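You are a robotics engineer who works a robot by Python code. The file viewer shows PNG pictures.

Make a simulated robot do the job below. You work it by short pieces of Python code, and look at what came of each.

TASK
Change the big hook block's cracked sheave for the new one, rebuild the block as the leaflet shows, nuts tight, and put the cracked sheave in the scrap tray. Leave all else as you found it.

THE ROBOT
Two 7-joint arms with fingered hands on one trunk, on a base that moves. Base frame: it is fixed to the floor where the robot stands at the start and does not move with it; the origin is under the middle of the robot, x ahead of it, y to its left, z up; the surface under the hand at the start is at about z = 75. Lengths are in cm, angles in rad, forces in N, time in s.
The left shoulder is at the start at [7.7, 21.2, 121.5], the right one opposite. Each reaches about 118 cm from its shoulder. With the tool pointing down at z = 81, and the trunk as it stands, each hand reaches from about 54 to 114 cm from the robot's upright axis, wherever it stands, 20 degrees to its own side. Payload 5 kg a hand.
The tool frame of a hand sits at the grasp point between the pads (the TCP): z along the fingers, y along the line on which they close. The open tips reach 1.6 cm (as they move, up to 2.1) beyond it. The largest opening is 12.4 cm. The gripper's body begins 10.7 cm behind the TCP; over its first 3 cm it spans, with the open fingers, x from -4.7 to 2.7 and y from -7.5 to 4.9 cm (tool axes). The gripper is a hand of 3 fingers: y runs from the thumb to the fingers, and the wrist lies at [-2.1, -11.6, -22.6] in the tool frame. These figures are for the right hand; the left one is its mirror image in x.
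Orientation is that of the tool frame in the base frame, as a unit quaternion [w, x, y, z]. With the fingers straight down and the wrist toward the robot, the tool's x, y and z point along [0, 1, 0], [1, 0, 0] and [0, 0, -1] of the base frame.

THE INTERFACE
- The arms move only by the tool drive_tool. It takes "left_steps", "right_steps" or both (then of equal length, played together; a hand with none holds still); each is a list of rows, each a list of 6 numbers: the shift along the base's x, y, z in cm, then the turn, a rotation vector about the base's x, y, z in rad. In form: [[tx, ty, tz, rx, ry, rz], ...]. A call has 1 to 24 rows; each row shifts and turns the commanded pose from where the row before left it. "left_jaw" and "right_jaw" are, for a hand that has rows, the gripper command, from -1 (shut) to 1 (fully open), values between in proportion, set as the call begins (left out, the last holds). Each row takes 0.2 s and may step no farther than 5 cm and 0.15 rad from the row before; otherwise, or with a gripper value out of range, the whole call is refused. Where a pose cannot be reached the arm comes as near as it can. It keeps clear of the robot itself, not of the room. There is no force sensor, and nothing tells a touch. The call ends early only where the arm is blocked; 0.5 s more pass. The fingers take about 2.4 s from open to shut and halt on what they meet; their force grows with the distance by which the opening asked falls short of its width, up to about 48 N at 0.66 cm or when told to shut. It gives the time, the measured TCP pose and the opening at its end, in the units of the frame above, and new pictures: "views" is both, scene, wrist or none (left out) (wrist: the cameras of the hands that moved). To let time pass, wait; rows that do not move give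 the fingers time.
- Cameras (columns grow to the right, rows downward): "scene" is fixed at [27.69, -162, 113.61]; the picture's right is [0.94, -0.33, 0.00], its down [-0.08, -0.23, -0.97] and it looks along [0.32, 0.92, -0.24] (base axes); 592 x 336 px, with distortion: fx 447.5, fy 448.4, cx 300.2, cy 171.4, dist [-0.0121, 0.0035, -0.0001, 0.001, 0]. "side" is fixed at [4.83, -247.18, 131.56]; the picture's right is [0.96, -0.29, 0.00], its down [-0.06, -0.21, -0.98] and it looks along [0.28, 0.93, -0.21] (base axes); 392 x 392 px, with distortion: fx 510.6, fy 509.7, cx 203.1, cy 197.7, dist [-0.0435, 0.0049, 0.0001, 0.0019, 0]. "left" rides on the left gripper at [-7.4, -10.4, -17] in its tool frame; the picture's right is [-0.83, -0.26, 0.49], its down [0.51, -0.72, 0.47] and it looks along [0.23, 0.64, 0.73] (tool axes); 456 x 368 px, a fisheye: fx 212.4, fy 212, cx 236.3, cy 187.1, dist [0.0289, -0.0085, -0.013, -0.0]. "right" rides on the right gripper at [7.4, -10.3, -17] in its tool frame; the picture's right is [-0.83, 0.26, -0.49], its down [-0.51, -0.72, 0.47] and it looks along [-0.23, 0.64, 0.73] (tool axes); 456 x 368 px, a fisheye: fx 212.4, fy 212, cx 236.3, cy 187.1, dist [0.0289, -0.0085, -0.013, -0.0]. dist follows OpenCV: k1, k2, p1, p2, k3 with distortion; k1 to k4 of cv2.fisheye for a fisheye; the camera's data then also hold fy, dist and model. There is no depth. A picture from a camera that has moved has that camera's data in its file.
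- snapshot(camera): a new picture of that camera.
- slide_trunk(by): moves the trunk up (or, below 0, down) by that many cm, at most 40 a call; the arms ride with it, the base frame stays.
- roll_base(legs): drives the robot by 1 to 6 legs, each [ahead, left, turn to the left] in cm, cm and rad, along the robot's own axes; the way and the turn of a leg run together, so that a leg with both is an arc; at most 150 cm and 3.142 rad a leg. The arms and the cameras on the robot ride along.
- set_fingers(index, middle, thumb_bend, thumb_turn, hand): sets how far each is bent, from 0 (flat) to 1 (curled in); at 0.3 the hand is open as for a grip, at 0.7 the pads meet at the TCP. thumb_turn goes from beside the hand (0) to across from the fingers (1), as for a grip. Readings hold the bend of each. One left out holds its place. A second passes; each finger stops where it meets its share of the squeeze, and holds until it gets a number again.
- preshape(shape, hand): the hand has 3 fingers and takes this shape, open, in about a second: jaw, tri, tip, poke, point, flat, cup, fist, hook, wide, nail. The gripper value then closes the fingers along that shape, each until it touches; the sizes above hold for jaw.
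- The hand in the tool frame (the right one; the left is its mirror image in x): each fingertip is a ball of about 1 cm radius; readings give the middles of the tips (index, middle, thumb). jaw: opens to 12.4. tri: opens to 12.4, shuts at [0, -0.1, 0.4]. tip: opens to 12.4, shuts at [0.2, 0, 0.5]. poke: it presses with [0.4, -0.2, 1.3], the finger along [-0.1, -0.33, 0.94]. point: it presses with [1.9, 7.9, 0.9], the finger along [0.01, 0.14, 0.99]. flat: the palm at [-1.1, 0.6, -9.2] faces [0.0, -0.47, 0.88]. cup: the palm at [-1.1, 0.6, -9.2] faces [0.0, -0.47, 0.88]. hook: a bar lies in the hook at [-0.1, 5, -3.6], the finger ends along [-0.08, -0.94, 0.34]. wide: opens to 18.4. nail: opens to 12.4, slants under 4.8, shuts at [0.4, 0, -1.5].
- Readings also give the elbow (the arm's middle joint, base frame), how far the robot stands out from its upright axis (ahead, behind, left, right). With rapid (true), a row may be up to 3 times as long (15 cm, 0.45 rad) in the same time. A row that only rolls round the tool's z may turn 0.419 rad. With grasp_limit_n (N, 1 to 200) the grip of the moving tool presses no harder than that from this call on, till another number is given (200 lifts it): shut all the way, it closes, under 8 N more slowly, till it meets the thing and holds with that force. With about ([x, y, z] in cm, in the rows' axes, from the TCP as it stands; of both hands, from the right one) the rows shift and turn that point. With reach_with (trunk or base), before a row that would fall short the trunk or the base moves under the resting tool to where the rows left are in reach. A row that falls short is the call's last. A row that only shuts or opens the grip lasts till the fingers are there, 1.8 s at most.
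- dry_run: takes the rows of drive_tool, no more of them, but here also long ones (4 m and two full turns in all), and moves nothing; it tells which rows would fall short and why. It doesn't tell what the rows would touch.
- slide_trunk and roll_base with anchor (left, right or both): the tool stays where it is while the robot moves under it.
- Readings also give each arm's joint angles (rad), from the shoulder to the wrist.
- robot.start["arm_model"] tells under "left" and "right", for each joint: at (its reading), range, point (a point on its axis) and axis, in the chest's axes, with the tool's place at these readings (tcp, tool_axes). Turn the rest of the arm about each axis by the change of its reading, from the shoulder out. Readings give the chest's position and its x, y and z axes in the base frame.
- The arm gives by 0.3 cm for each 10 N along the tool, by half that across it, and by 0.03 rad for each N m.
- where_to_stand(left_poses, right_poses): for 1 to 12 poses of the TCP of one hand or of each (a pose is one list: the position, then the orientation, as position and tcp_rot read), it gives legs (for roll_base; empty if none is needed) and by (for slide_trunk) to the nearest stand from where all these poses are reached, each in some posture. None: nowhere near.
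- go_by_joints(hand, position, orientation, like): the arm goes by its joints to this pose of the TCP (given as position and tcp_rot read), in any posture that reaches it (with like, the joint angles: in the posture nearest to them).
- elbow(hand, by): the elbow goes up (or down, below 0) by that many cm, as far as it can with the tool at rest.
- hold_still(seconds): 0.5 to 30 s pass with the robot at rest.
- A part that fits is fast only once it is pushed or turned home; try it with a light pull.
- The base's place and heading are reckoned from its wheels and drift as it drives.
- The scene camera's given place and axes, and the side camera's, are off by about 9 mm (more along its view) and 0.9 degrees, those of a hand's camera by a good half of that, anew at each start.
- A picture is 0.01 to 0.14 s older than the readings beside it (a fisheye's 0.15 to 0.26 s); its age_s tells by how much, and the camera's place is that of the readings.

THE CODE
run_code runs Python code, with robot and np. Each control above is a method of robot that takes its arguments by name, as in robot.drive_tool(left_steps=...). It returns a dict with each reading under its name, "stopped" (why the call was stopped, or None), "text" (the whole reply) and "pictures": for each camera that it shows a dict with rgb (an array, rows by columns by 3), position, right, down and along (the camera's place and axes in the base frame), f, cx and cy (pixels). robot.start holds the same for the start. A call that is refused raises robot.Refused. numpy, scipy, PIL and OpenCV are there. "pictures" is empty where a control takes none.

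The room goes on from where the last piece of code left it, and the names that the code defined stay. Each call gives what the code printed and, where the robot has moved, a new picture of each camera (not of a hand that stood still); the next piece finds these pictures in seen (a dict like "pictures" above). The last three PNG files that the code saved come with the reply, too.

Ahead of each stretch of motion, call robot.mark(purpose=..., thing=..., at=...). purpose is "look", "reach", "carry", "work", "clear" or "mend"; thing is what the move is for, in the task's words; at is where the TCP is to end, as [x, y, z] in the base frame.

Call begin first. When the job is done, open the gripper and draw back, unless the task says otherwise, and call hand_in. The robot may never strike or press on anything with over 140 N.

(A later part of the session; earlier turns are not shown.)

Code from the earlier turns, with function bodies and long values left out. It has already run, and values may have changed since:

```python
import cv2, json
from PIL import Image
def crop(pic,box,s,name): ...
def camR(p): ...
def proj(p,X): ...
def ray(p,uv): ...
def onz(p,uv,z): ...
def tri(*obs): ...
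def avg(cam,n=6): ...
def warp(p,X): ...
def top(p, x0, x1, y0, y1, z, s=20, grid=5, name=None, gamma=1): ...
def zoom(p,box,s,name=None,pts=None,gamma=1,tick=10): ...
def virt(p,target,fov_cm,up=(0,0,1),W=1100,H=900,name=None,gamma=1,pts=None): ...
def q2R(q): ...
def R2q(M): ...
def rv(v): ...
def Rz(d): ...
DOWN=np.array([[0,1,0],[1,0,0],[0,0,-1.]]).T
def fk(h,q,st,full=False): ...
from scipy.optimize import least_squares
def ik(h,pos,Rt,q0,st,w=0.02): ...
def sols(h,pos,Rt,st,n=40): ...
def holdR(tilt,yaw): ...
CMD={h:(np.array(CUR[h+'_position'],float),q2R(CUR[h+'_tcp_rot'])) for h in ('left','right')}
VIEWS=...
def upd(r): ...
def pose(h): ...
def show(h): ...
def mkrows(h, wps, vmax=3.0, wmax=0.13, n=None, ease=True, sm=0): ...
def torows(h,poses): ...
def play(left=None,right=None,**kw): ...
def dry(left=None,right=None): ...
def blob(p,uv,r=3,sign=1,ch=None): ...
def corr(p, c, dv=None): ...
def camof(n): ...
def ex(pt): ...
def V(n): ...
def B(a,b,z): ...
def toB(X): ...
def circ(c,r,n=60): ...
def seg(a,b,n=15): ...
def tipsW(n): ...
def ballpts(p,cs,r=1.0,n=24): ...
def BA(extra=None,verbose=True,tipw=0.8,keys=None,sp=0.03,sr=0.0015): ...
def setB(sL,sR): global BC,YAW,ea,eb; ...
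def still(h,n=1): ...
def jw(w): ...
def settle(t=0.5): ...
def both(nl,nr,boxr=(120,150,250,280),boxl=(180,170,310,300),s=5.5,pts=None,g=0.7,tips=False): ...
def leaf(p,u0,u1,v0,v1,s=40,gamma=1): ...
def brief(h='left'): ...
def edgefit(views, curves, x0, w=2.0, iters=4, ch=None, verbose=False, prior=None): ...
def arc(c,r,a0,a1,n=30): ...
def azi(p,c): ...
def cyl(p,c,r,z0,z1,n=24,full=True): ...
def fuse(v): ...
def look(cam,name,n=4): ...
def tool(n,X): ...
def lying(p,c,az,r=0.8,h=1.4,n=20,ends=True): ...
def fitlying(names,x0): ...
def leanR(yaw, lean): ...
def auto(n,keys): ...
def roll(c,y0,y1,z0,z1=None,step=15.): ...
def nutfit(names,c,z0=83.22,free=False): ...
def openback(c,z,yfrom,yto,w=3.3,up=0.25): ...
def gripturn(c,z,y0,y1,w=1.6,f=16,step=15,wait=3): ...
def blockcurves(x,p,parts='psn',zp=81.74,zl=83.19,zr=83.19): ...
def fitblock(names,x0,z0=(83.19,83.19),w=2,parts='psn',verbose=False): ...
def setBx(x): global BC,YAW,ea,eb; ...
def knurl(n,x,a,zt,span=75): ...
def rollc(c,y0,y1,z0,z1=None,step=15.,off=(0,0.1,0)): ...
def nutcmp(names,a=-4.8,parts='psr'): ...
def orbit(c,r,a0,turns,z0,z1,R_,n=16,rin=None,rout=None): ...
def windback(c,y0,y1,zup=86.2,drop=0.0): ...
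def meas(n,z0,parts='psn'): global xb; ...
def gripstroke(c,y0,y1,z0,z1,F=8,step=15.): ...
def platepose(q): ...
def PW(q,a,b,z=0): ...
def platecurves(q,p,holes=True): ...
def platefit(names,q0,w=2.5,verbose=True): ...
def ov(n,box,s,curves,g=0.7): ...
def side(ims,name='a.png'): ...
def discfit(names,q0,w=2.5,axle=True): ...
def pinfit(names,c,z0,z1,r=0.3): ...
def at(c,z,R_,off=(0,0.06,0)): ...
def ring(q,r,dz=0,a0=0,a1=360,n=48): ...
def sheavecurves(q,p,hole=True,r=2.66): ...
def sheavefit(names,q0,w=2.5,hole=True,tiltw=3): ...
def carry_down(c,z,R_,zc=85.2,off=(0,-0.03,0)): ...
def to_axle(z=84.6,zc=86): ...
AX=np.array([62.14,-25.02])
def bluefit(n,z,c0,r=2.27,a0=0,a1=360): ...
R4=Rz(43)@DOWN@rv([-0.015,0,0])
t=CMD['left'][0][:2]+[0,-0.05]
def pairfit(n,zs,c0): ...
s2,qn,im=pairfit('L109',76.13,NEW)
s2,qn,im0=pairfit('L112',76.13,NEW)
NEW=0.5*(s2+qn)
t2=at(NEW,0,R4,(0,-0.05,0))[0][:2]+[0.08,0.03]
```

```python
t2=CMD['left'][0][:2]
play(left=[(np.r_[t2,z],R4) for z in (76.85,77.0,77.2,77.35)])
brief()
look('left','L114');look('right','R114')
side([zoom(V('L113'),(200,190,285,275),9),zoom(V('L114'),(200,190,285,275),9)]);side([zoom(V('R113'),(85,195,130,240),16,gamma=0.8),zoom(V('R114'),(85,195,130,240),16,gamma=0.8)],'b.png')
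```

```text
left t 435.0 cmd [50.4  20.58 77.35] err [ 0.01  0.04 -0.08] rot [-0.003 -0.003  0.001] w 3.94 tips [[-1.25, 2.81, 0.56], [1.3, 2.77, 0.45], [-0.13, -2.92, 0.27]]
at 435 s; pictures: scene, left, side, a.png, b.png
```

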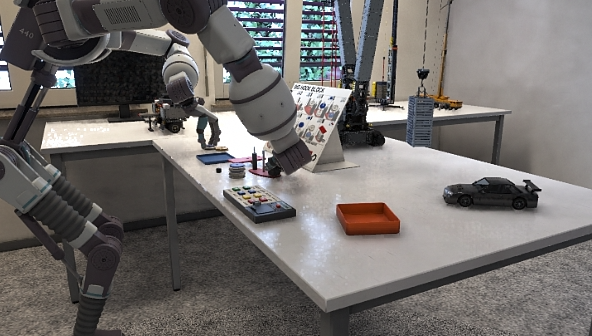

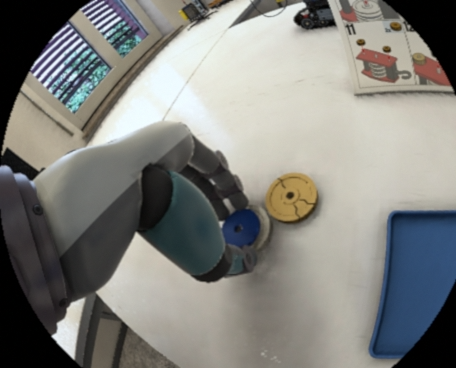

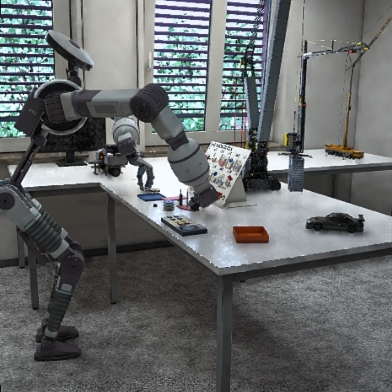

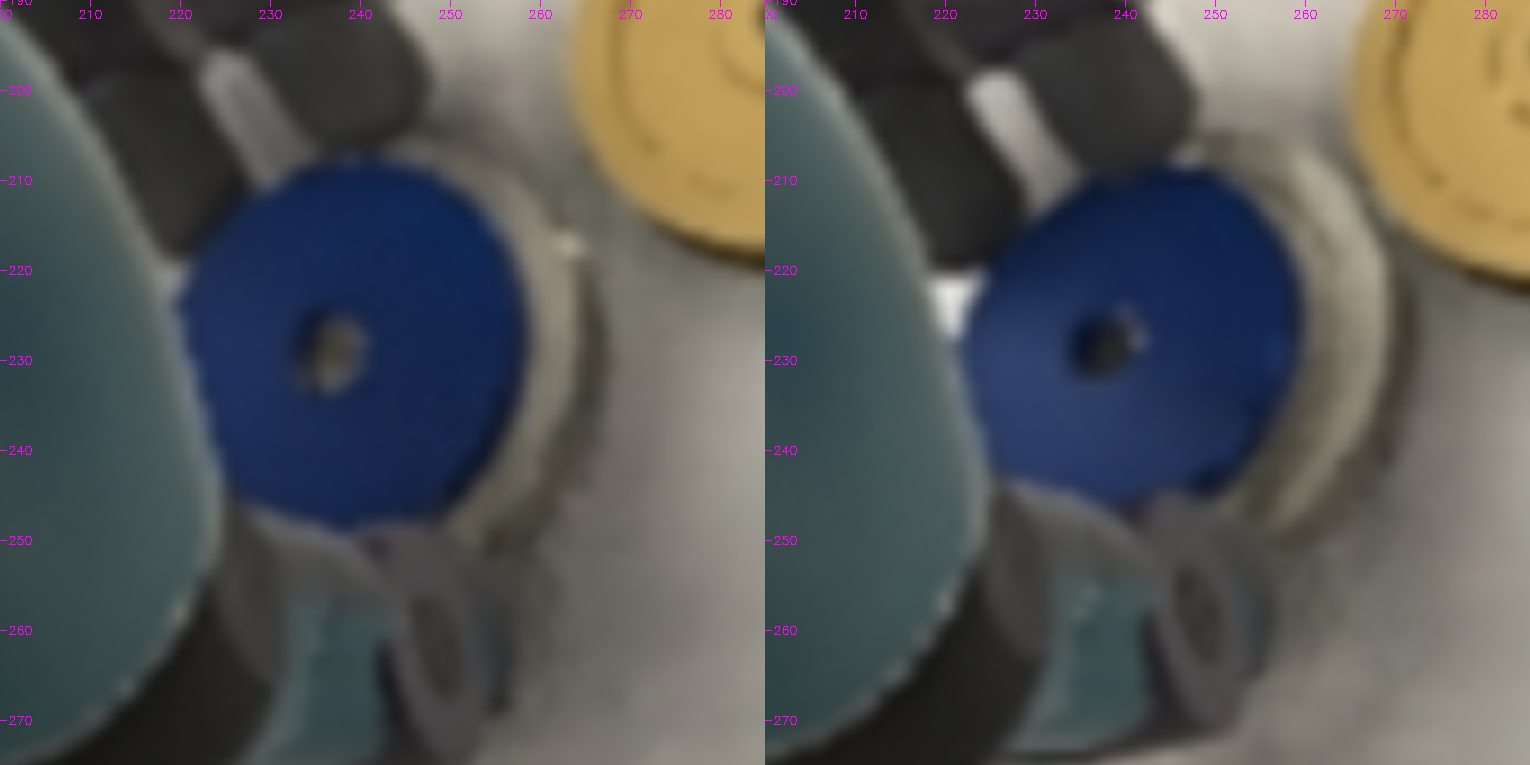

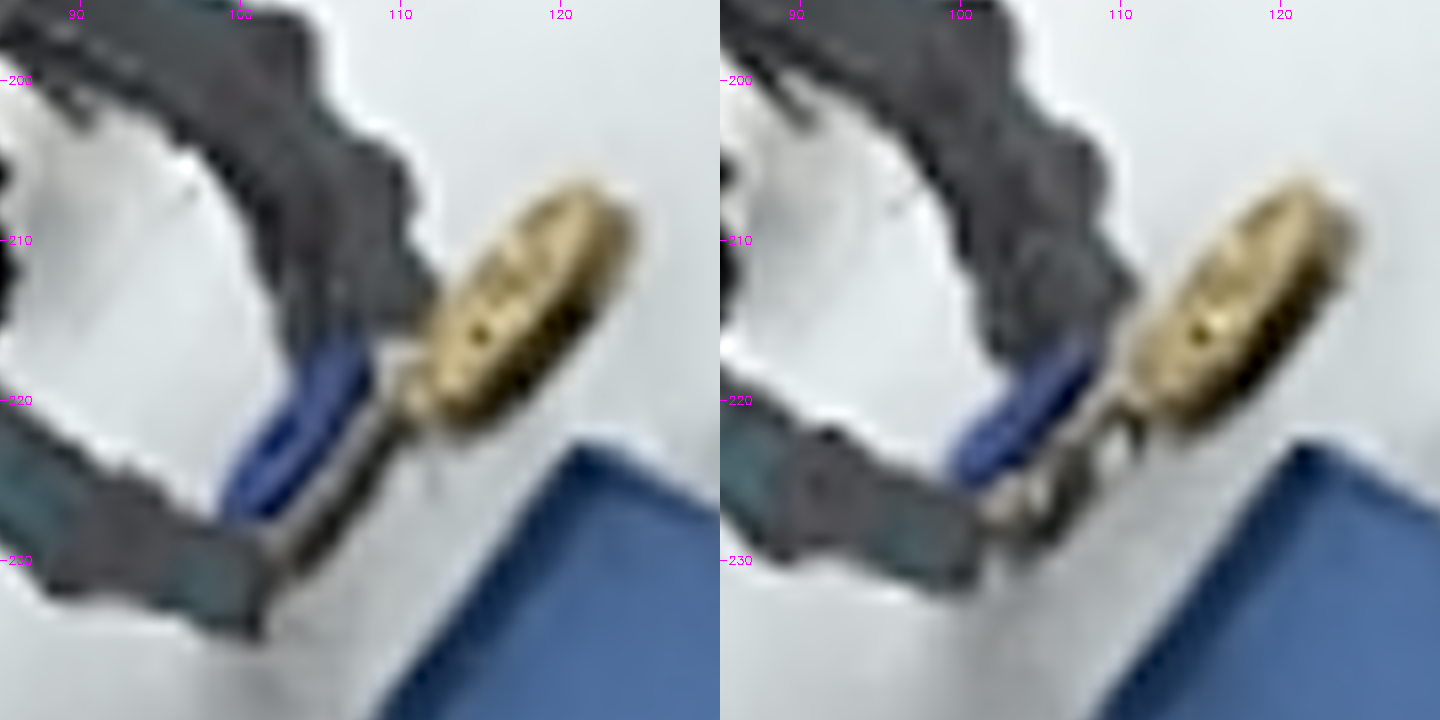

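```python
def profile(nr,nl,xt,y0,y1,z0,z1,s=110,g=0.6):
    v=VIEWS[nl];r=V(nr)
    ys=np.arange(y0,y1,1/s);zs=np.arange(z0,z1,1/s)
    Y,Z=np.meshgrid(ys,zs);X=v['tp']+np.stack([0*Y+xt,Y,Z],-1)@v['tR'].T
    im=warp(r,X);im=np.ascontiguousarray((255*(im/255.)**g).astype(np.uint8))
    for y in np.arange(np.ceil(y0),y1):
        cv2.putText(im,'%g'%y,(int((y-y0)*s)-5,12),0,0.45,(255,0,255),1)
        for z in np.arange(np.ceil(z0),z1): cv2.drawMarker(im,(int((y-y0)*s),int((z-z0)*s)),(0,255,255),0,7,1)
    for z in np.arange(np.ceil(z0),z1): cv2.putText(im,'%g'%z,(2,int((z-z0)*s)),0,0.45,(255,0,255),1)
    for t in v['tips']:
        if abs(t[0]-xt)<0.6: cv2.circle(im,(int((t[1]-y0)*s),int((t[2]-z0)*s)),int(0.95*s),(0,255,0),1)
    return im
a=profile('R91','L91',0,-7,6.5,-4,2.5);b=profile('R97','L97',0,-7,6.5,-4,2.5)
Image.fromarray(np.vstack([a,b])).save('a.png')
side([profile('R92','L92',0,-8,-2,-4,2.5),profile('R92','L92',-1.2,2,8,-4,2.5)],'b.png')
side([profile('R54','L54',0,-10,-5,-4,2.5),profile('R54','L54',-1.2,4.5,10,-4,2.5)],'c.png')
```

```text
at 435 s; pictures: a.png, b.png, c.png
```

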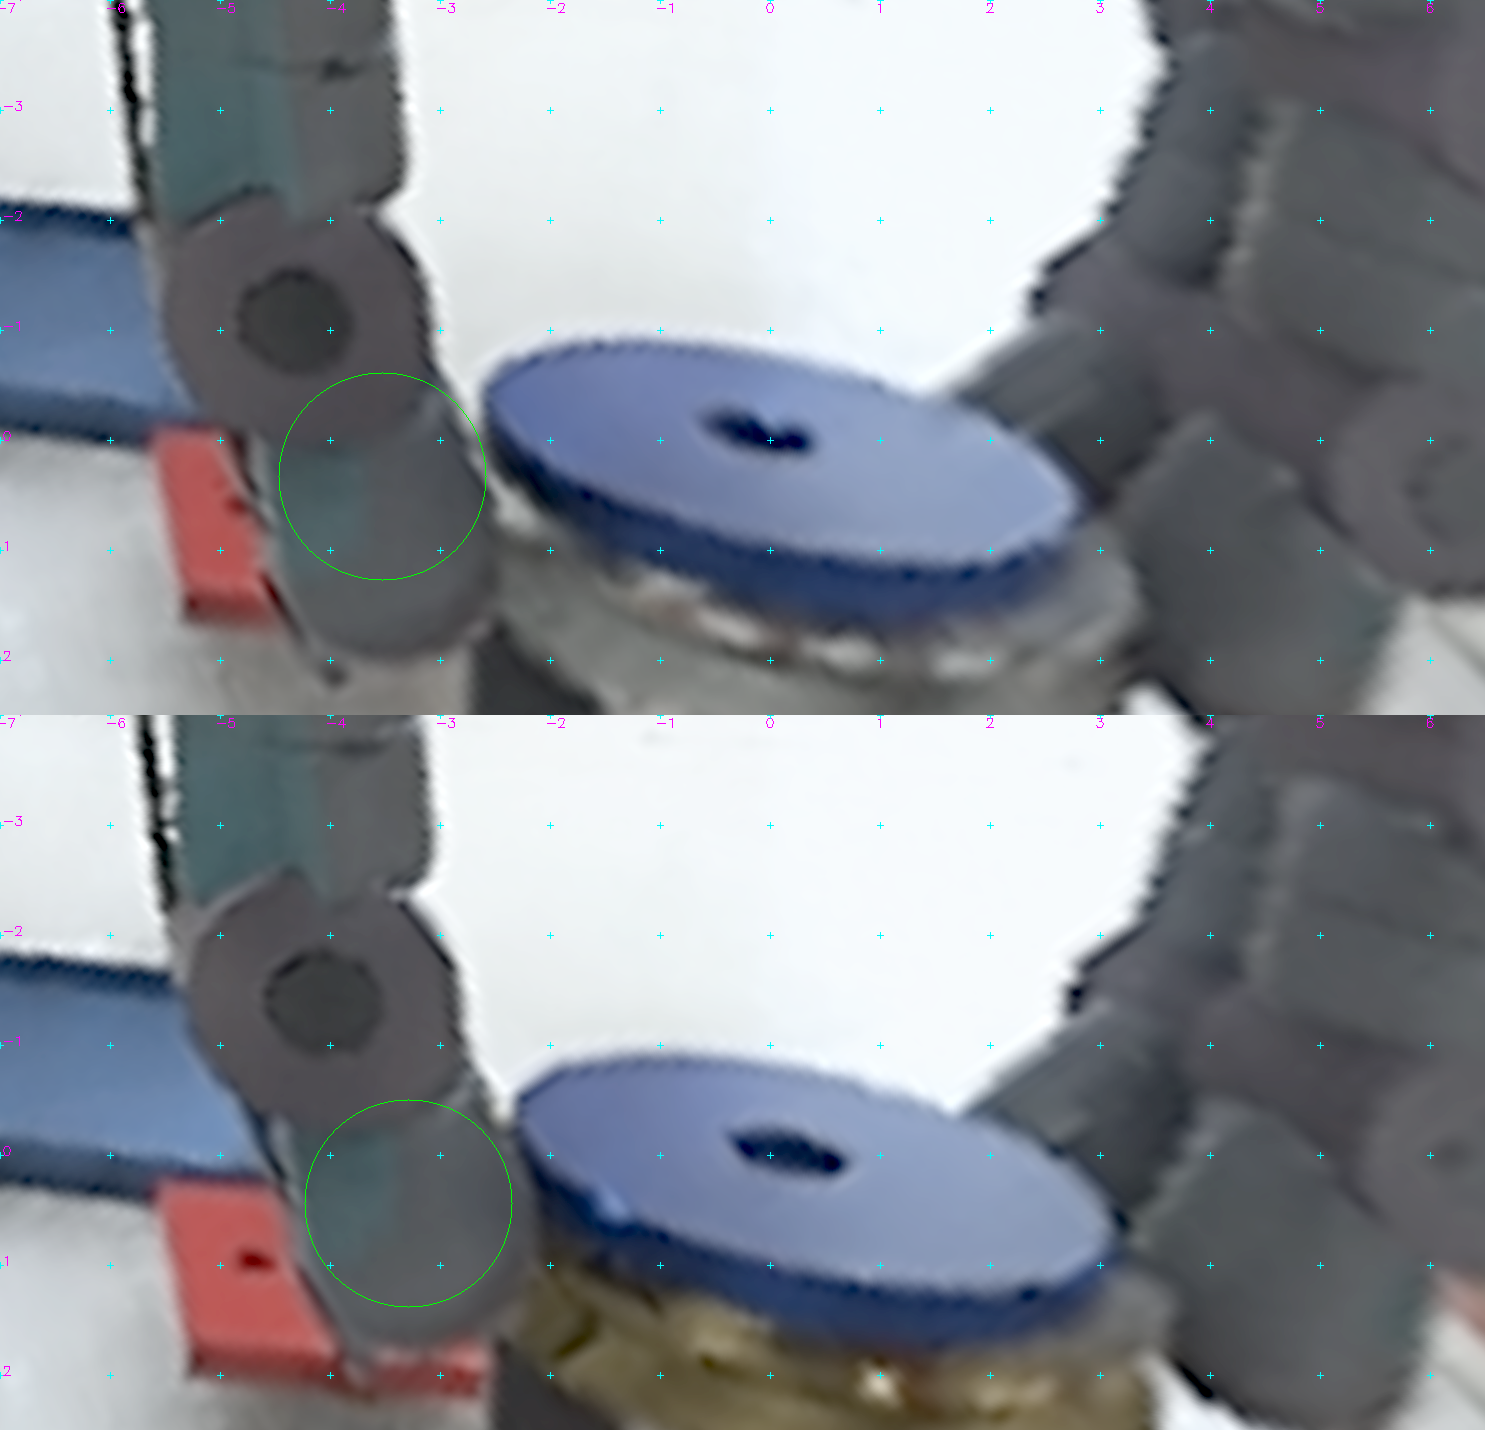

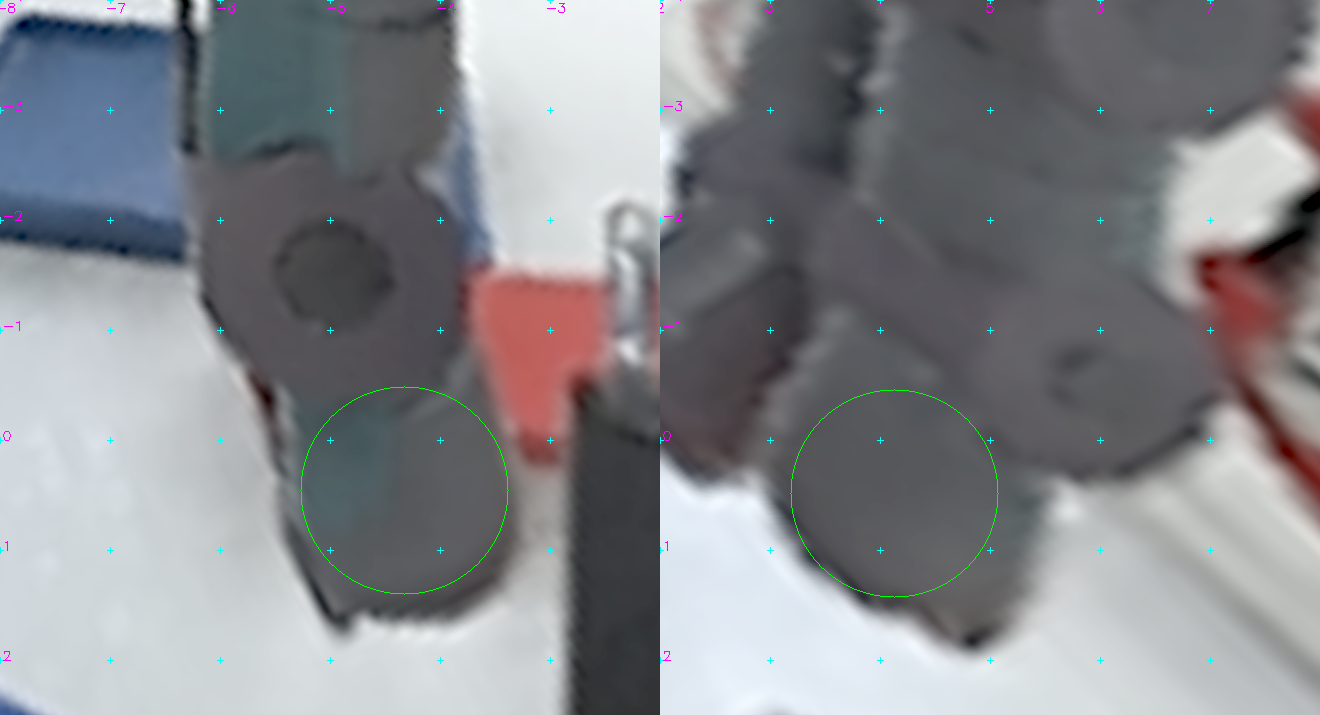

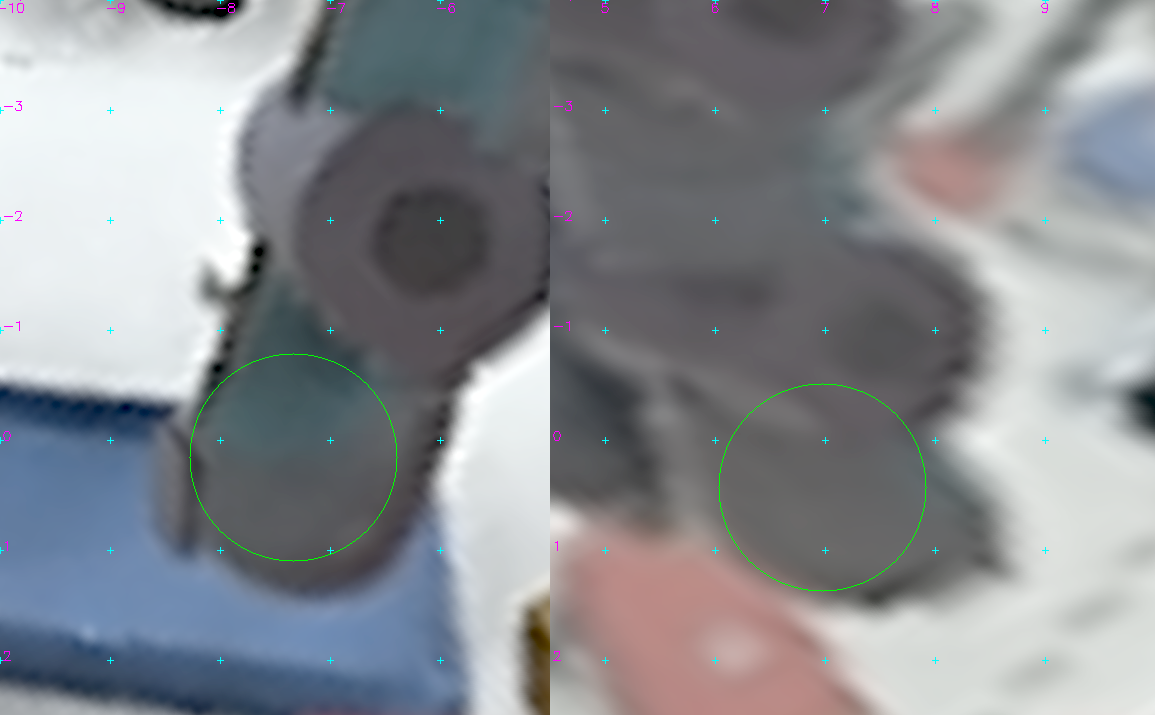

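```python
settle(0.5);brief();look('left','L115');look('right','R115');l=V('L115')
def rimfit(n,zs,pix,r=2.57):
    v=V(n);P=np.array([onz(v,np.array(t,float),zs)[:2] for t in pix]);f=least_squares(lambda c:np.linalg.norm(P-c,axis=1)-r,v['tp'][:2]);print('rim',f.x.round(2),f.fun.round(2));return f.x
side([zoom(l,(205,190,290,275),10,gamma=0.7,tick=5),zoom(V('R115'),(85,195,130,240),16,gamma=0.8)])
```

```text
left t 435.5 cmd [50.4  20.58 77.35] err [ 0.07 -0.02  0.04] rot [-0.001 -0.004 -0.001] w 3.78 tips [[-1.18, 2.59, 0.36], [1.33, 2.67, 0.35], [-0.04, -2.84, 0.22]]
at 436 s; pictures: scene, side, a.png
```

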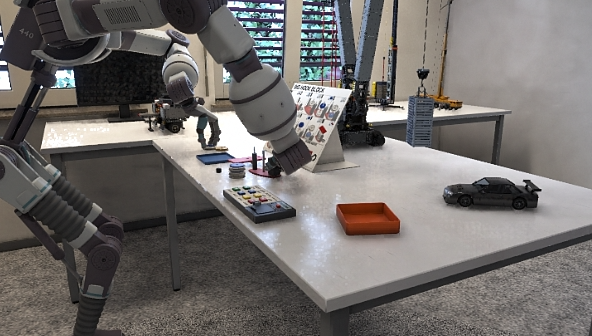

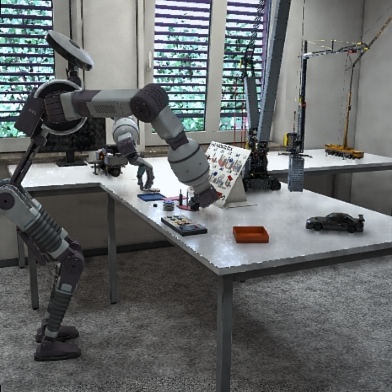

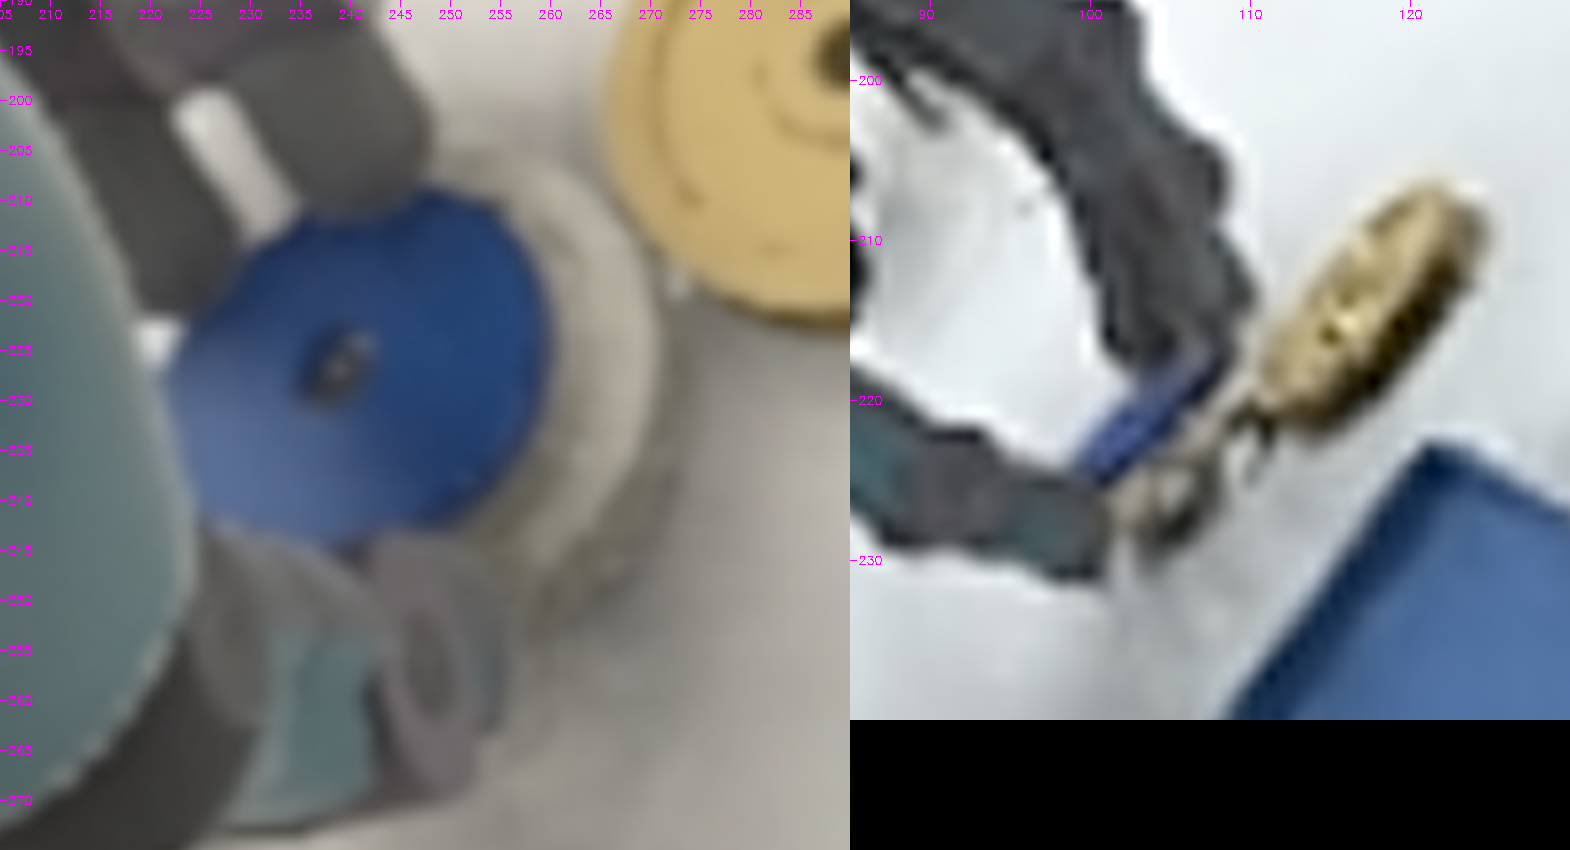

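```python
qn=rimfit('L115',76.13,((255,205.3),(264,209.5),(269.3,218),(270.8,226),(268.5,236),(263,244.5)))
sp=onz(l,np.array([238.5,226.8]),77.1)[:2];print(sp)
d=np.clip(qn-sp,-0.8,0.8);print(d)
p=CMD['left'][0];t2=p[:2]+d
play(left=[(np.r_[p[:2]+0.5*d,77.3],R4),(np.r_[t2,77.2],R4)])
play(left=still('left',3),left_jaw=jw(5.8))
play(left=[(np.r_[t2,77.9],R4),(np.r_[t2,79.2],R4),(np.r_[t2,80],R4)])
settle(0.5);brief();look('left','L116');look('right','R116');l=V('L116')
side([zoom(l,(210,190,295,275),10,gamma=0.9,tick=5),zoom(V('R116'),(85,195,130,240),16,gamma=0.8)])
```

```text
rim [51.06 20.03] [ 0.04 -0.   -0.04 -0.    0.01  0.03]
[50.77236741 20.42754265]
[ 0.28722585 -0.39496141]
left t 439.7 cmd [50.69 20.18 80.  ] err [-0.07 -0.04 -0.04] rot [-0.001 -0.004 -0.001] w 5.86 tips [[-1.18, 3.86, 0.55], [1.26, 3.81, 0.5], [-0.04, -4.01, 0.39]]
at 440 s; pictures: scene, left, side, a.png
```

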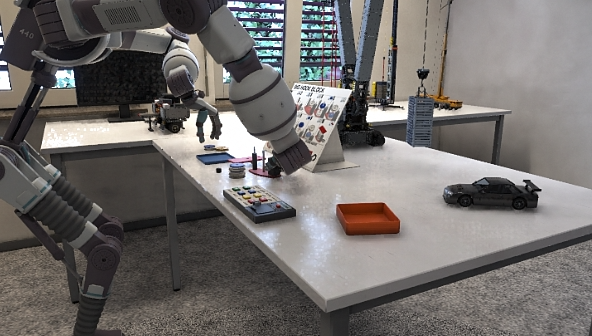

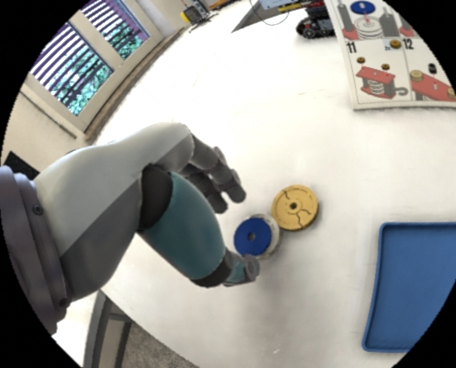

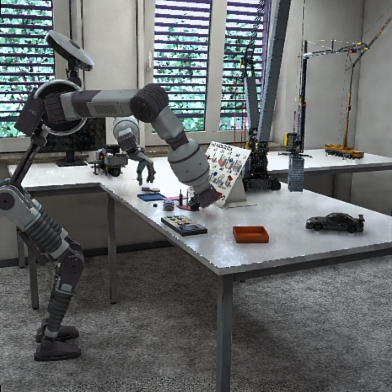

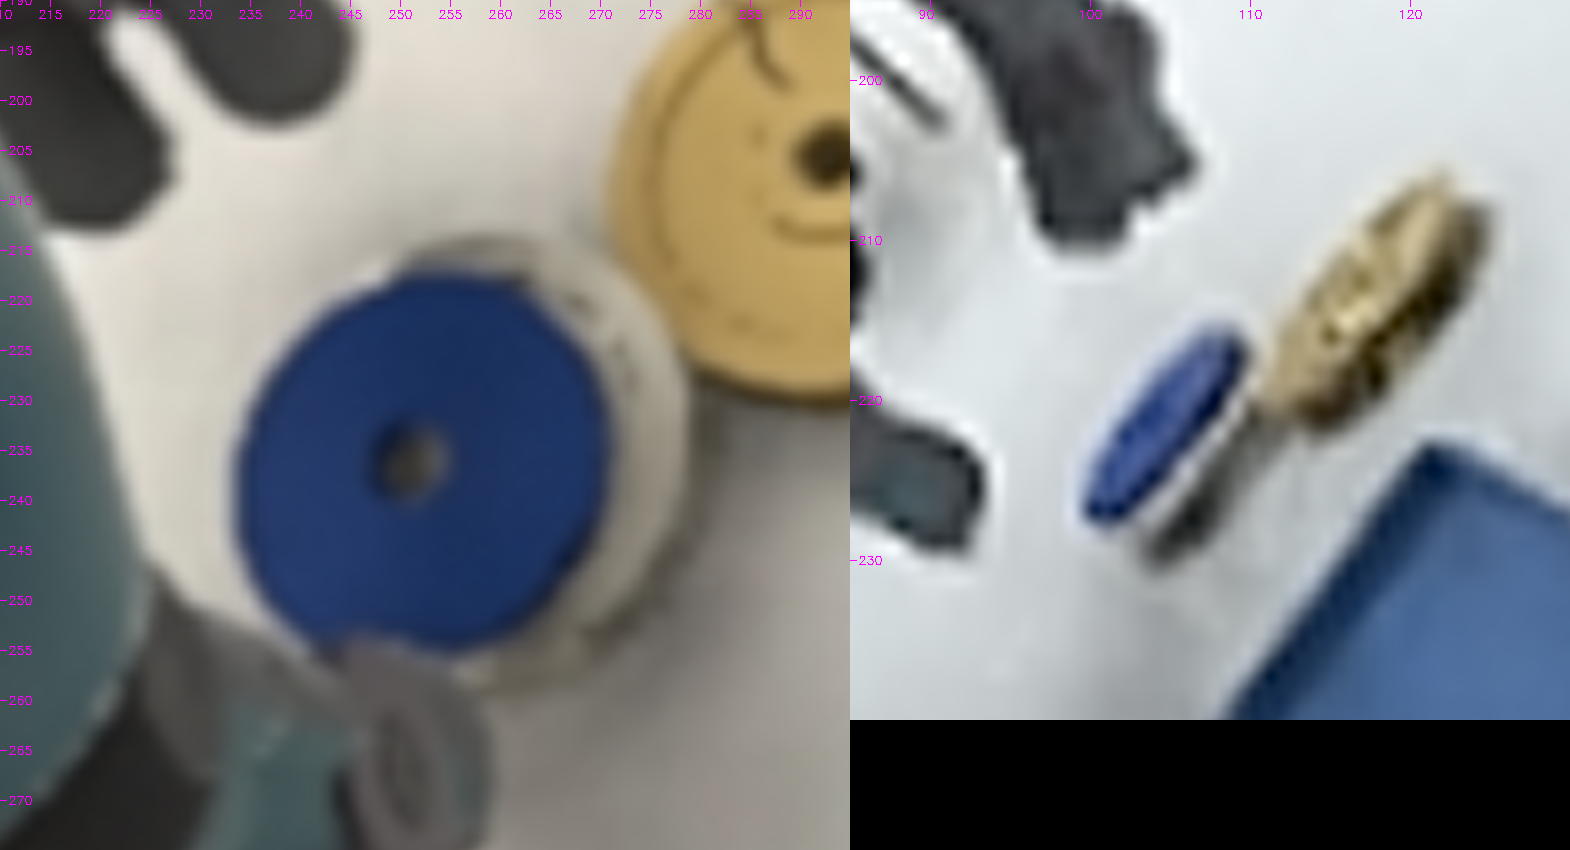

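```python
qn=rimfit('L116',76.13,((252,214.5),(259,213.3),(268,215.3),(275.5,222),(278.8,232),(276,243),(270,251)))
sp=bluefit('L116',76.62,qn);print(sp,sp-qn)
qc=onz(l,np.array([292.6,205.3]),76.13)[:2];print(qc,np.linalg.norm(qc-qn),np.degrees(np.arctan2(*(qn-qc)[::-1])))
robot.mark(purpose='reach',thing='new sheave with the spacer',at=[qn[0],qn[1],75])
r=upd(robot.preshape(shape='nail',hand='left'));brief()
play(left=still('left',3),left_jaw=jw(5.8),grasp_limit_n=10)
settle(0.5);show('left')
look('left','L117');look('right','R117');l=V('L117')
side([zoom(l,(170,160,310,300),6,gamma=0.8,pts=ballpts(l,tipsW('L117'))),zoom(V('R117'),(60,170,130,240),12,gamma=0.8)])
```

```text
rim [51.31 19.75] [ 0.1   0.02 -0.05 -0.05  0.04  0.03  0.05]
med res 0.19 n 37
[50.85487481 20.02876348] [-0.45546318  0.27602568]
[55.53186912 16.82121573] 5.1395667902434825 145.2230547275001
left t 440.6 cmd [50.69 20.18 80.  ] err [-0.07 -0.04 -0.04] rot [-0.001 -0.004 -0.001] w 11.06 tips [[-0.18, 6.97, 0.39], [1.27, -0.38, -5.4], [0.1, -7.22, 0.12]]
left t 443.0 pos [50.63 20.14 79.95] err [-0.06 -0.04 -0.05] rot err [-0.001 -0.004 -0.001] w 5.83 tips [[-0.08, 3.9, -0.61], [1.28, -0.43, -5.69], [-0.06, -4.03, -0.72]] bend [0.56, 0.93, 0.43, 1.0] elbow [41.58, 55.15, 117.9] q [2.03, 0.85, -2.091, 2.44, 0.682, -1.761, 2.456]
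at 443 s; pictures: scene, side, a.png
```

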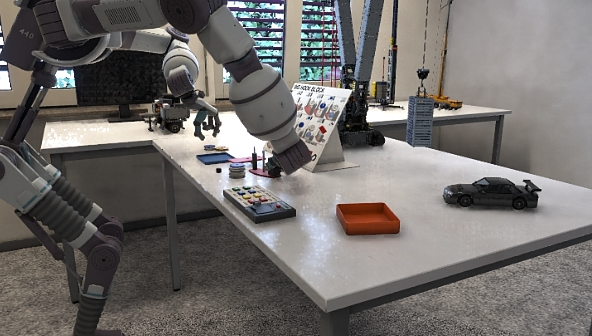

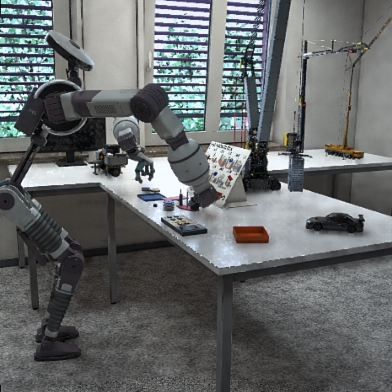

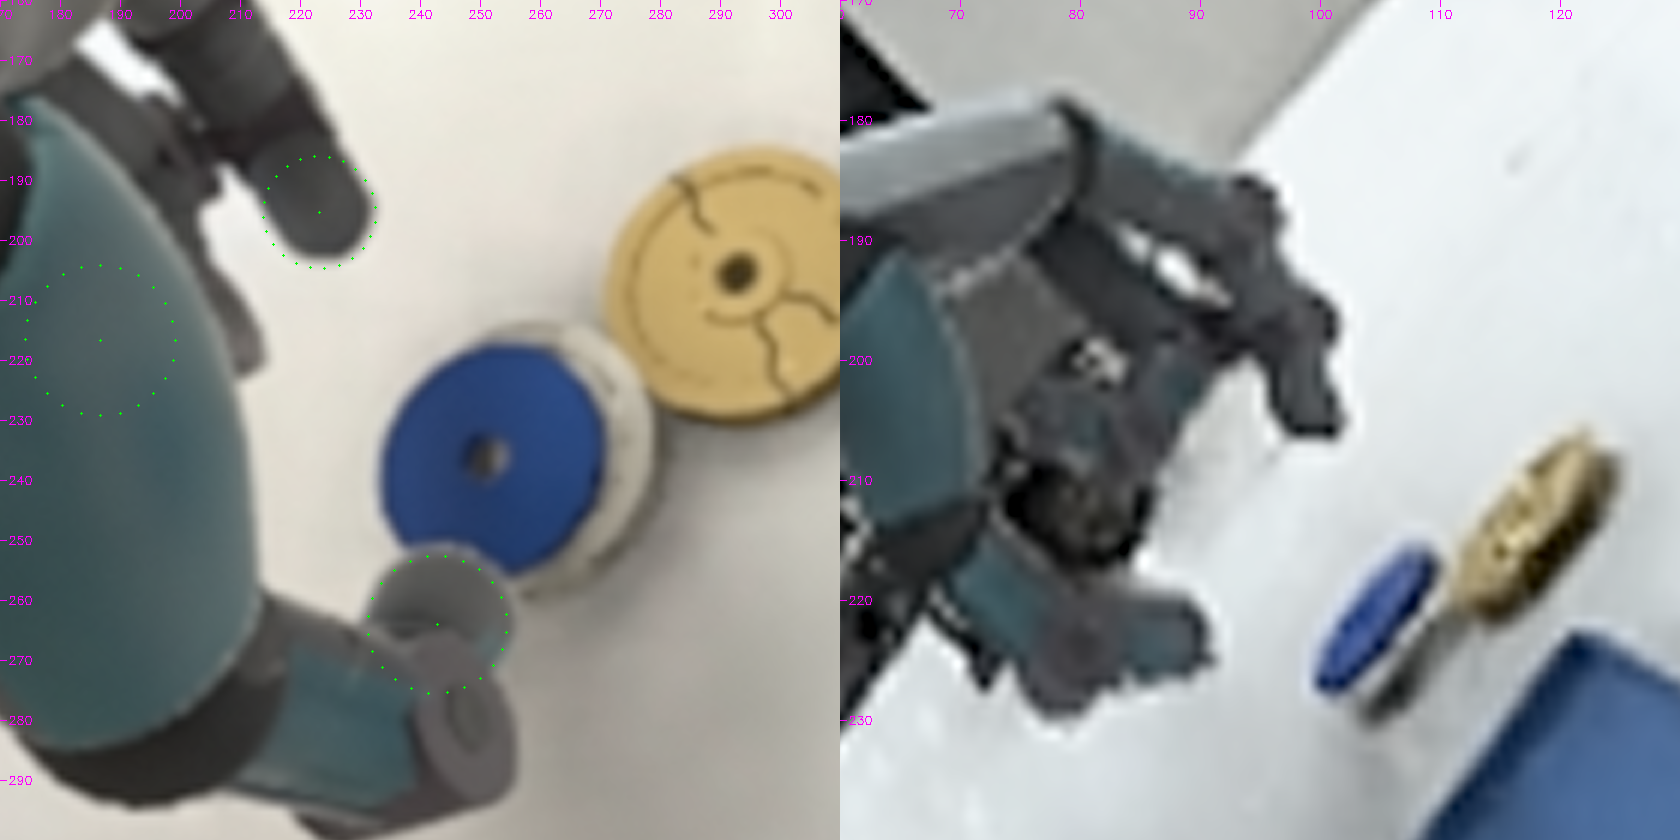

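```python
u=(sp-qn)/np.linalg.norm(sp-qn);print(u)
R5=Rz(43)@DOWN;TH=np.array([-0.02,-7.25,0.2])
def thumb_at(xy,z,R_): return (np.r_[xy,z]-R_@TH,R_)
a0=sp+u*(3.26+0.5)
robot.mark(purpose='mend',thing='lowest spacer',at=list(thumb_at(qn+u*3.26,77.0,R5)[0]))
upd(robot.preshape(shape='tri',hand='left'))
play(left=mkrows('left',[thumb_at(a0+[-0.3,-1.0],79.6,R5),thumb_at(a0,78.6,R5),thumb_at(a0,77.0,R5)],vmax=1.8,sm=1))
settle(0.5);brief()
look('left','L118');look('right','R118');l=V('L118');print(tipsW('L118').round(2))
side([zoom(l,(235,240,335,340),8,gamma=0.9,tick=5,pts=ballpts(l,tipsW('L118')[2],1.05)),zoom(V('R118'),(80,190,130,240),15,gamma=0.8)])
```

```text
[-0.85520832  0.5182844 ]
left t 446.3 cmd [52.93 26.94 77.2 ] err [-0.04  0.01  0.  ] rot [ 0.006 -0.002  0.001] w 12.19 tips [[-1.22, 7.03, 0.49], [1.32, 7.1, 0.52], [0.04, -7.34, 0.18]]
[[58.77 30.88 76.71]
 [57.09 32.78 76.68]
 [47.4  22.   76.94]]
at 446 s; pictures: scene, left, side, a.png
```

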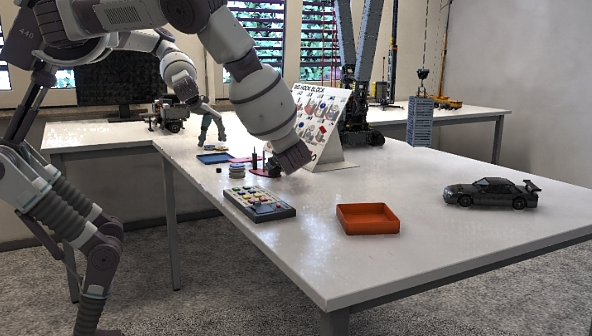

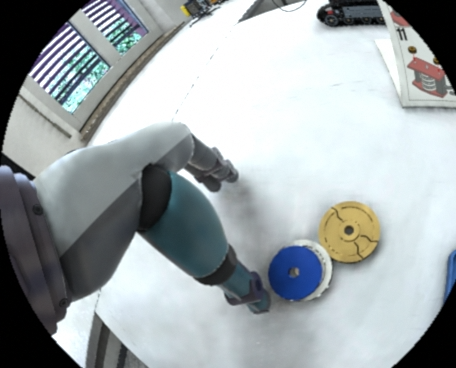

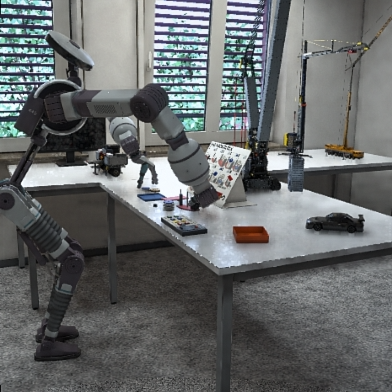

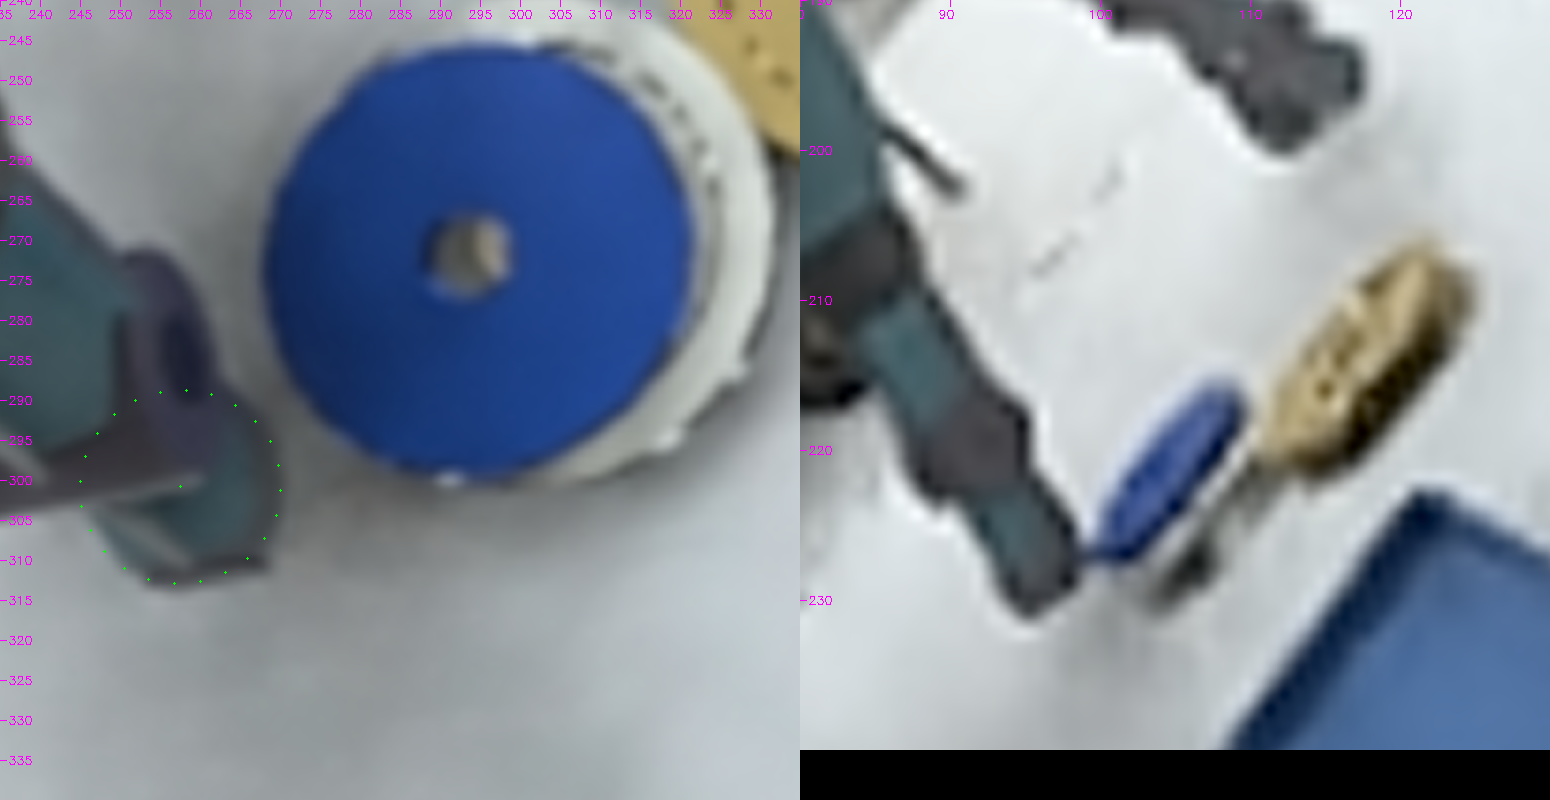

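```python
sp=bluefit('L118',76.62,sp)
qn=rimfit('L118',76.13,((305,239.6),(316,242.5),(326,251),(331,262),(331,274),(326.5,286),(318,295.5),(307,300)))
th=tipsW('L118')[2];print(sp,qn,sp-qn,'thumb',th,np.linalg.norm(th[:2]-sp),(th[:2]-sp)/np.linalg.norm(th[:2]-sp))
side([ov('L118',(255,230,340,315),10,[arc(np.r_[sp,76.62],2.27,0,360,48),arc(np.r_[sp,76.62],0.47,0,360,16)]+sheavecurves([qn[0],qn[1],76.13,0,0],l,True,2.57),1.0)])
```

```text
med res 0.22 n 39
rim [51.16 19.65] [ 0.08  0.04 -0.01 -0.02 -0.04 -0.    0.06  0.05]
[50.75315715 20.09056012] [51.16059692 19.65025047] [-0.40743977  0.44030965] thumb [47.40157614 21.99577046 76.94436675] 3.855245995840507 [-0.86935594  0.49418645]
at 446 s; pictures: a.png
```

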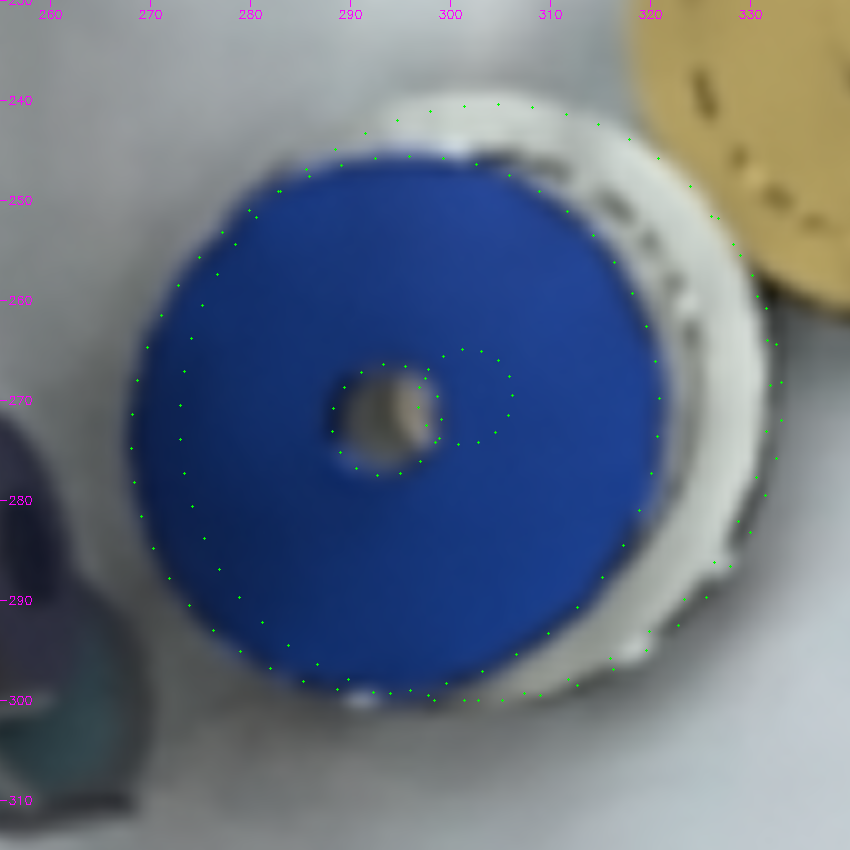

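```python
pix=((295,240.3),(305,238.8),(316,242.3),(326,251),(331,262),(331,274),(326.5,286),(318,295.5),(307,300))
P=np.array([onz(l,np.array(t,float),76.13)[:2] for t in pix]);f=least_squares(lambda c:np.linalg.norm(P-c[:2],axis=1)-c[2],[51,19.7,2.6]);print(f.x,f.fun.round(2))
qn=f.x[:2];d=sp-qn;print(d);u=d/np.linalg.norm(d)
corr_=CMD['left'][0][:2]+(R5@TH)[:2]-th[:2];print(corr_)
e=qn+u*3.2+0.5*corr_;m=sp+u*3.5+0.5*corr_
play(left=[thumb_at(0.5*(m+th[:2]+corr_),77.0,R5),thumb_at(m,77.0,R5),thumb_at(0.5*(m+e),77.0,R5),thumb_at(e,77.0,R5),thumb_at(e,77.0,R5)])
settle(0.5);brief()
look('left','L119');l=V('L119');print(tipsW('L119').round(2))
sp=bluefit('L119',76.62,qn)
side([zoom(l,(245,230,335,315),10,gamma=0.9,tick=5,pts=np.vstack([arc(np.r_[sp,76.13],2.65,0,360,48),arc(np.r_[sp,76.13],0.42,0,360,16)]))]);print(sp)
```

```text
[51.12066109 19.79712788  2.69417858] [-0.02  0.03 -0.01 -0.01 -0.   -0.01  0.01  0.03 -0.03]
[-0.36750394  0.29343224]
[ 0.23771537 -0.01825762]
left t 448.0 cmd [54.03 26.74 77.2 ] err [-0.13 -0.05 -0.16] rot [ 0.006 -0.002  0.001] w 12.19 tips [[-1.22, 7.03, 0.49], [1.32, 7.1, 0.52], [0.04, -7.34, 0.18]]
[[59.9  30.66 76.62]
 [58.22 32.56 76.59]
 [48.53 21.78 76.86]]
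med res 0.18 n 40
[51.24009114 19.78215734]
at 448 s; pictures: scene, left, side, a.png
```

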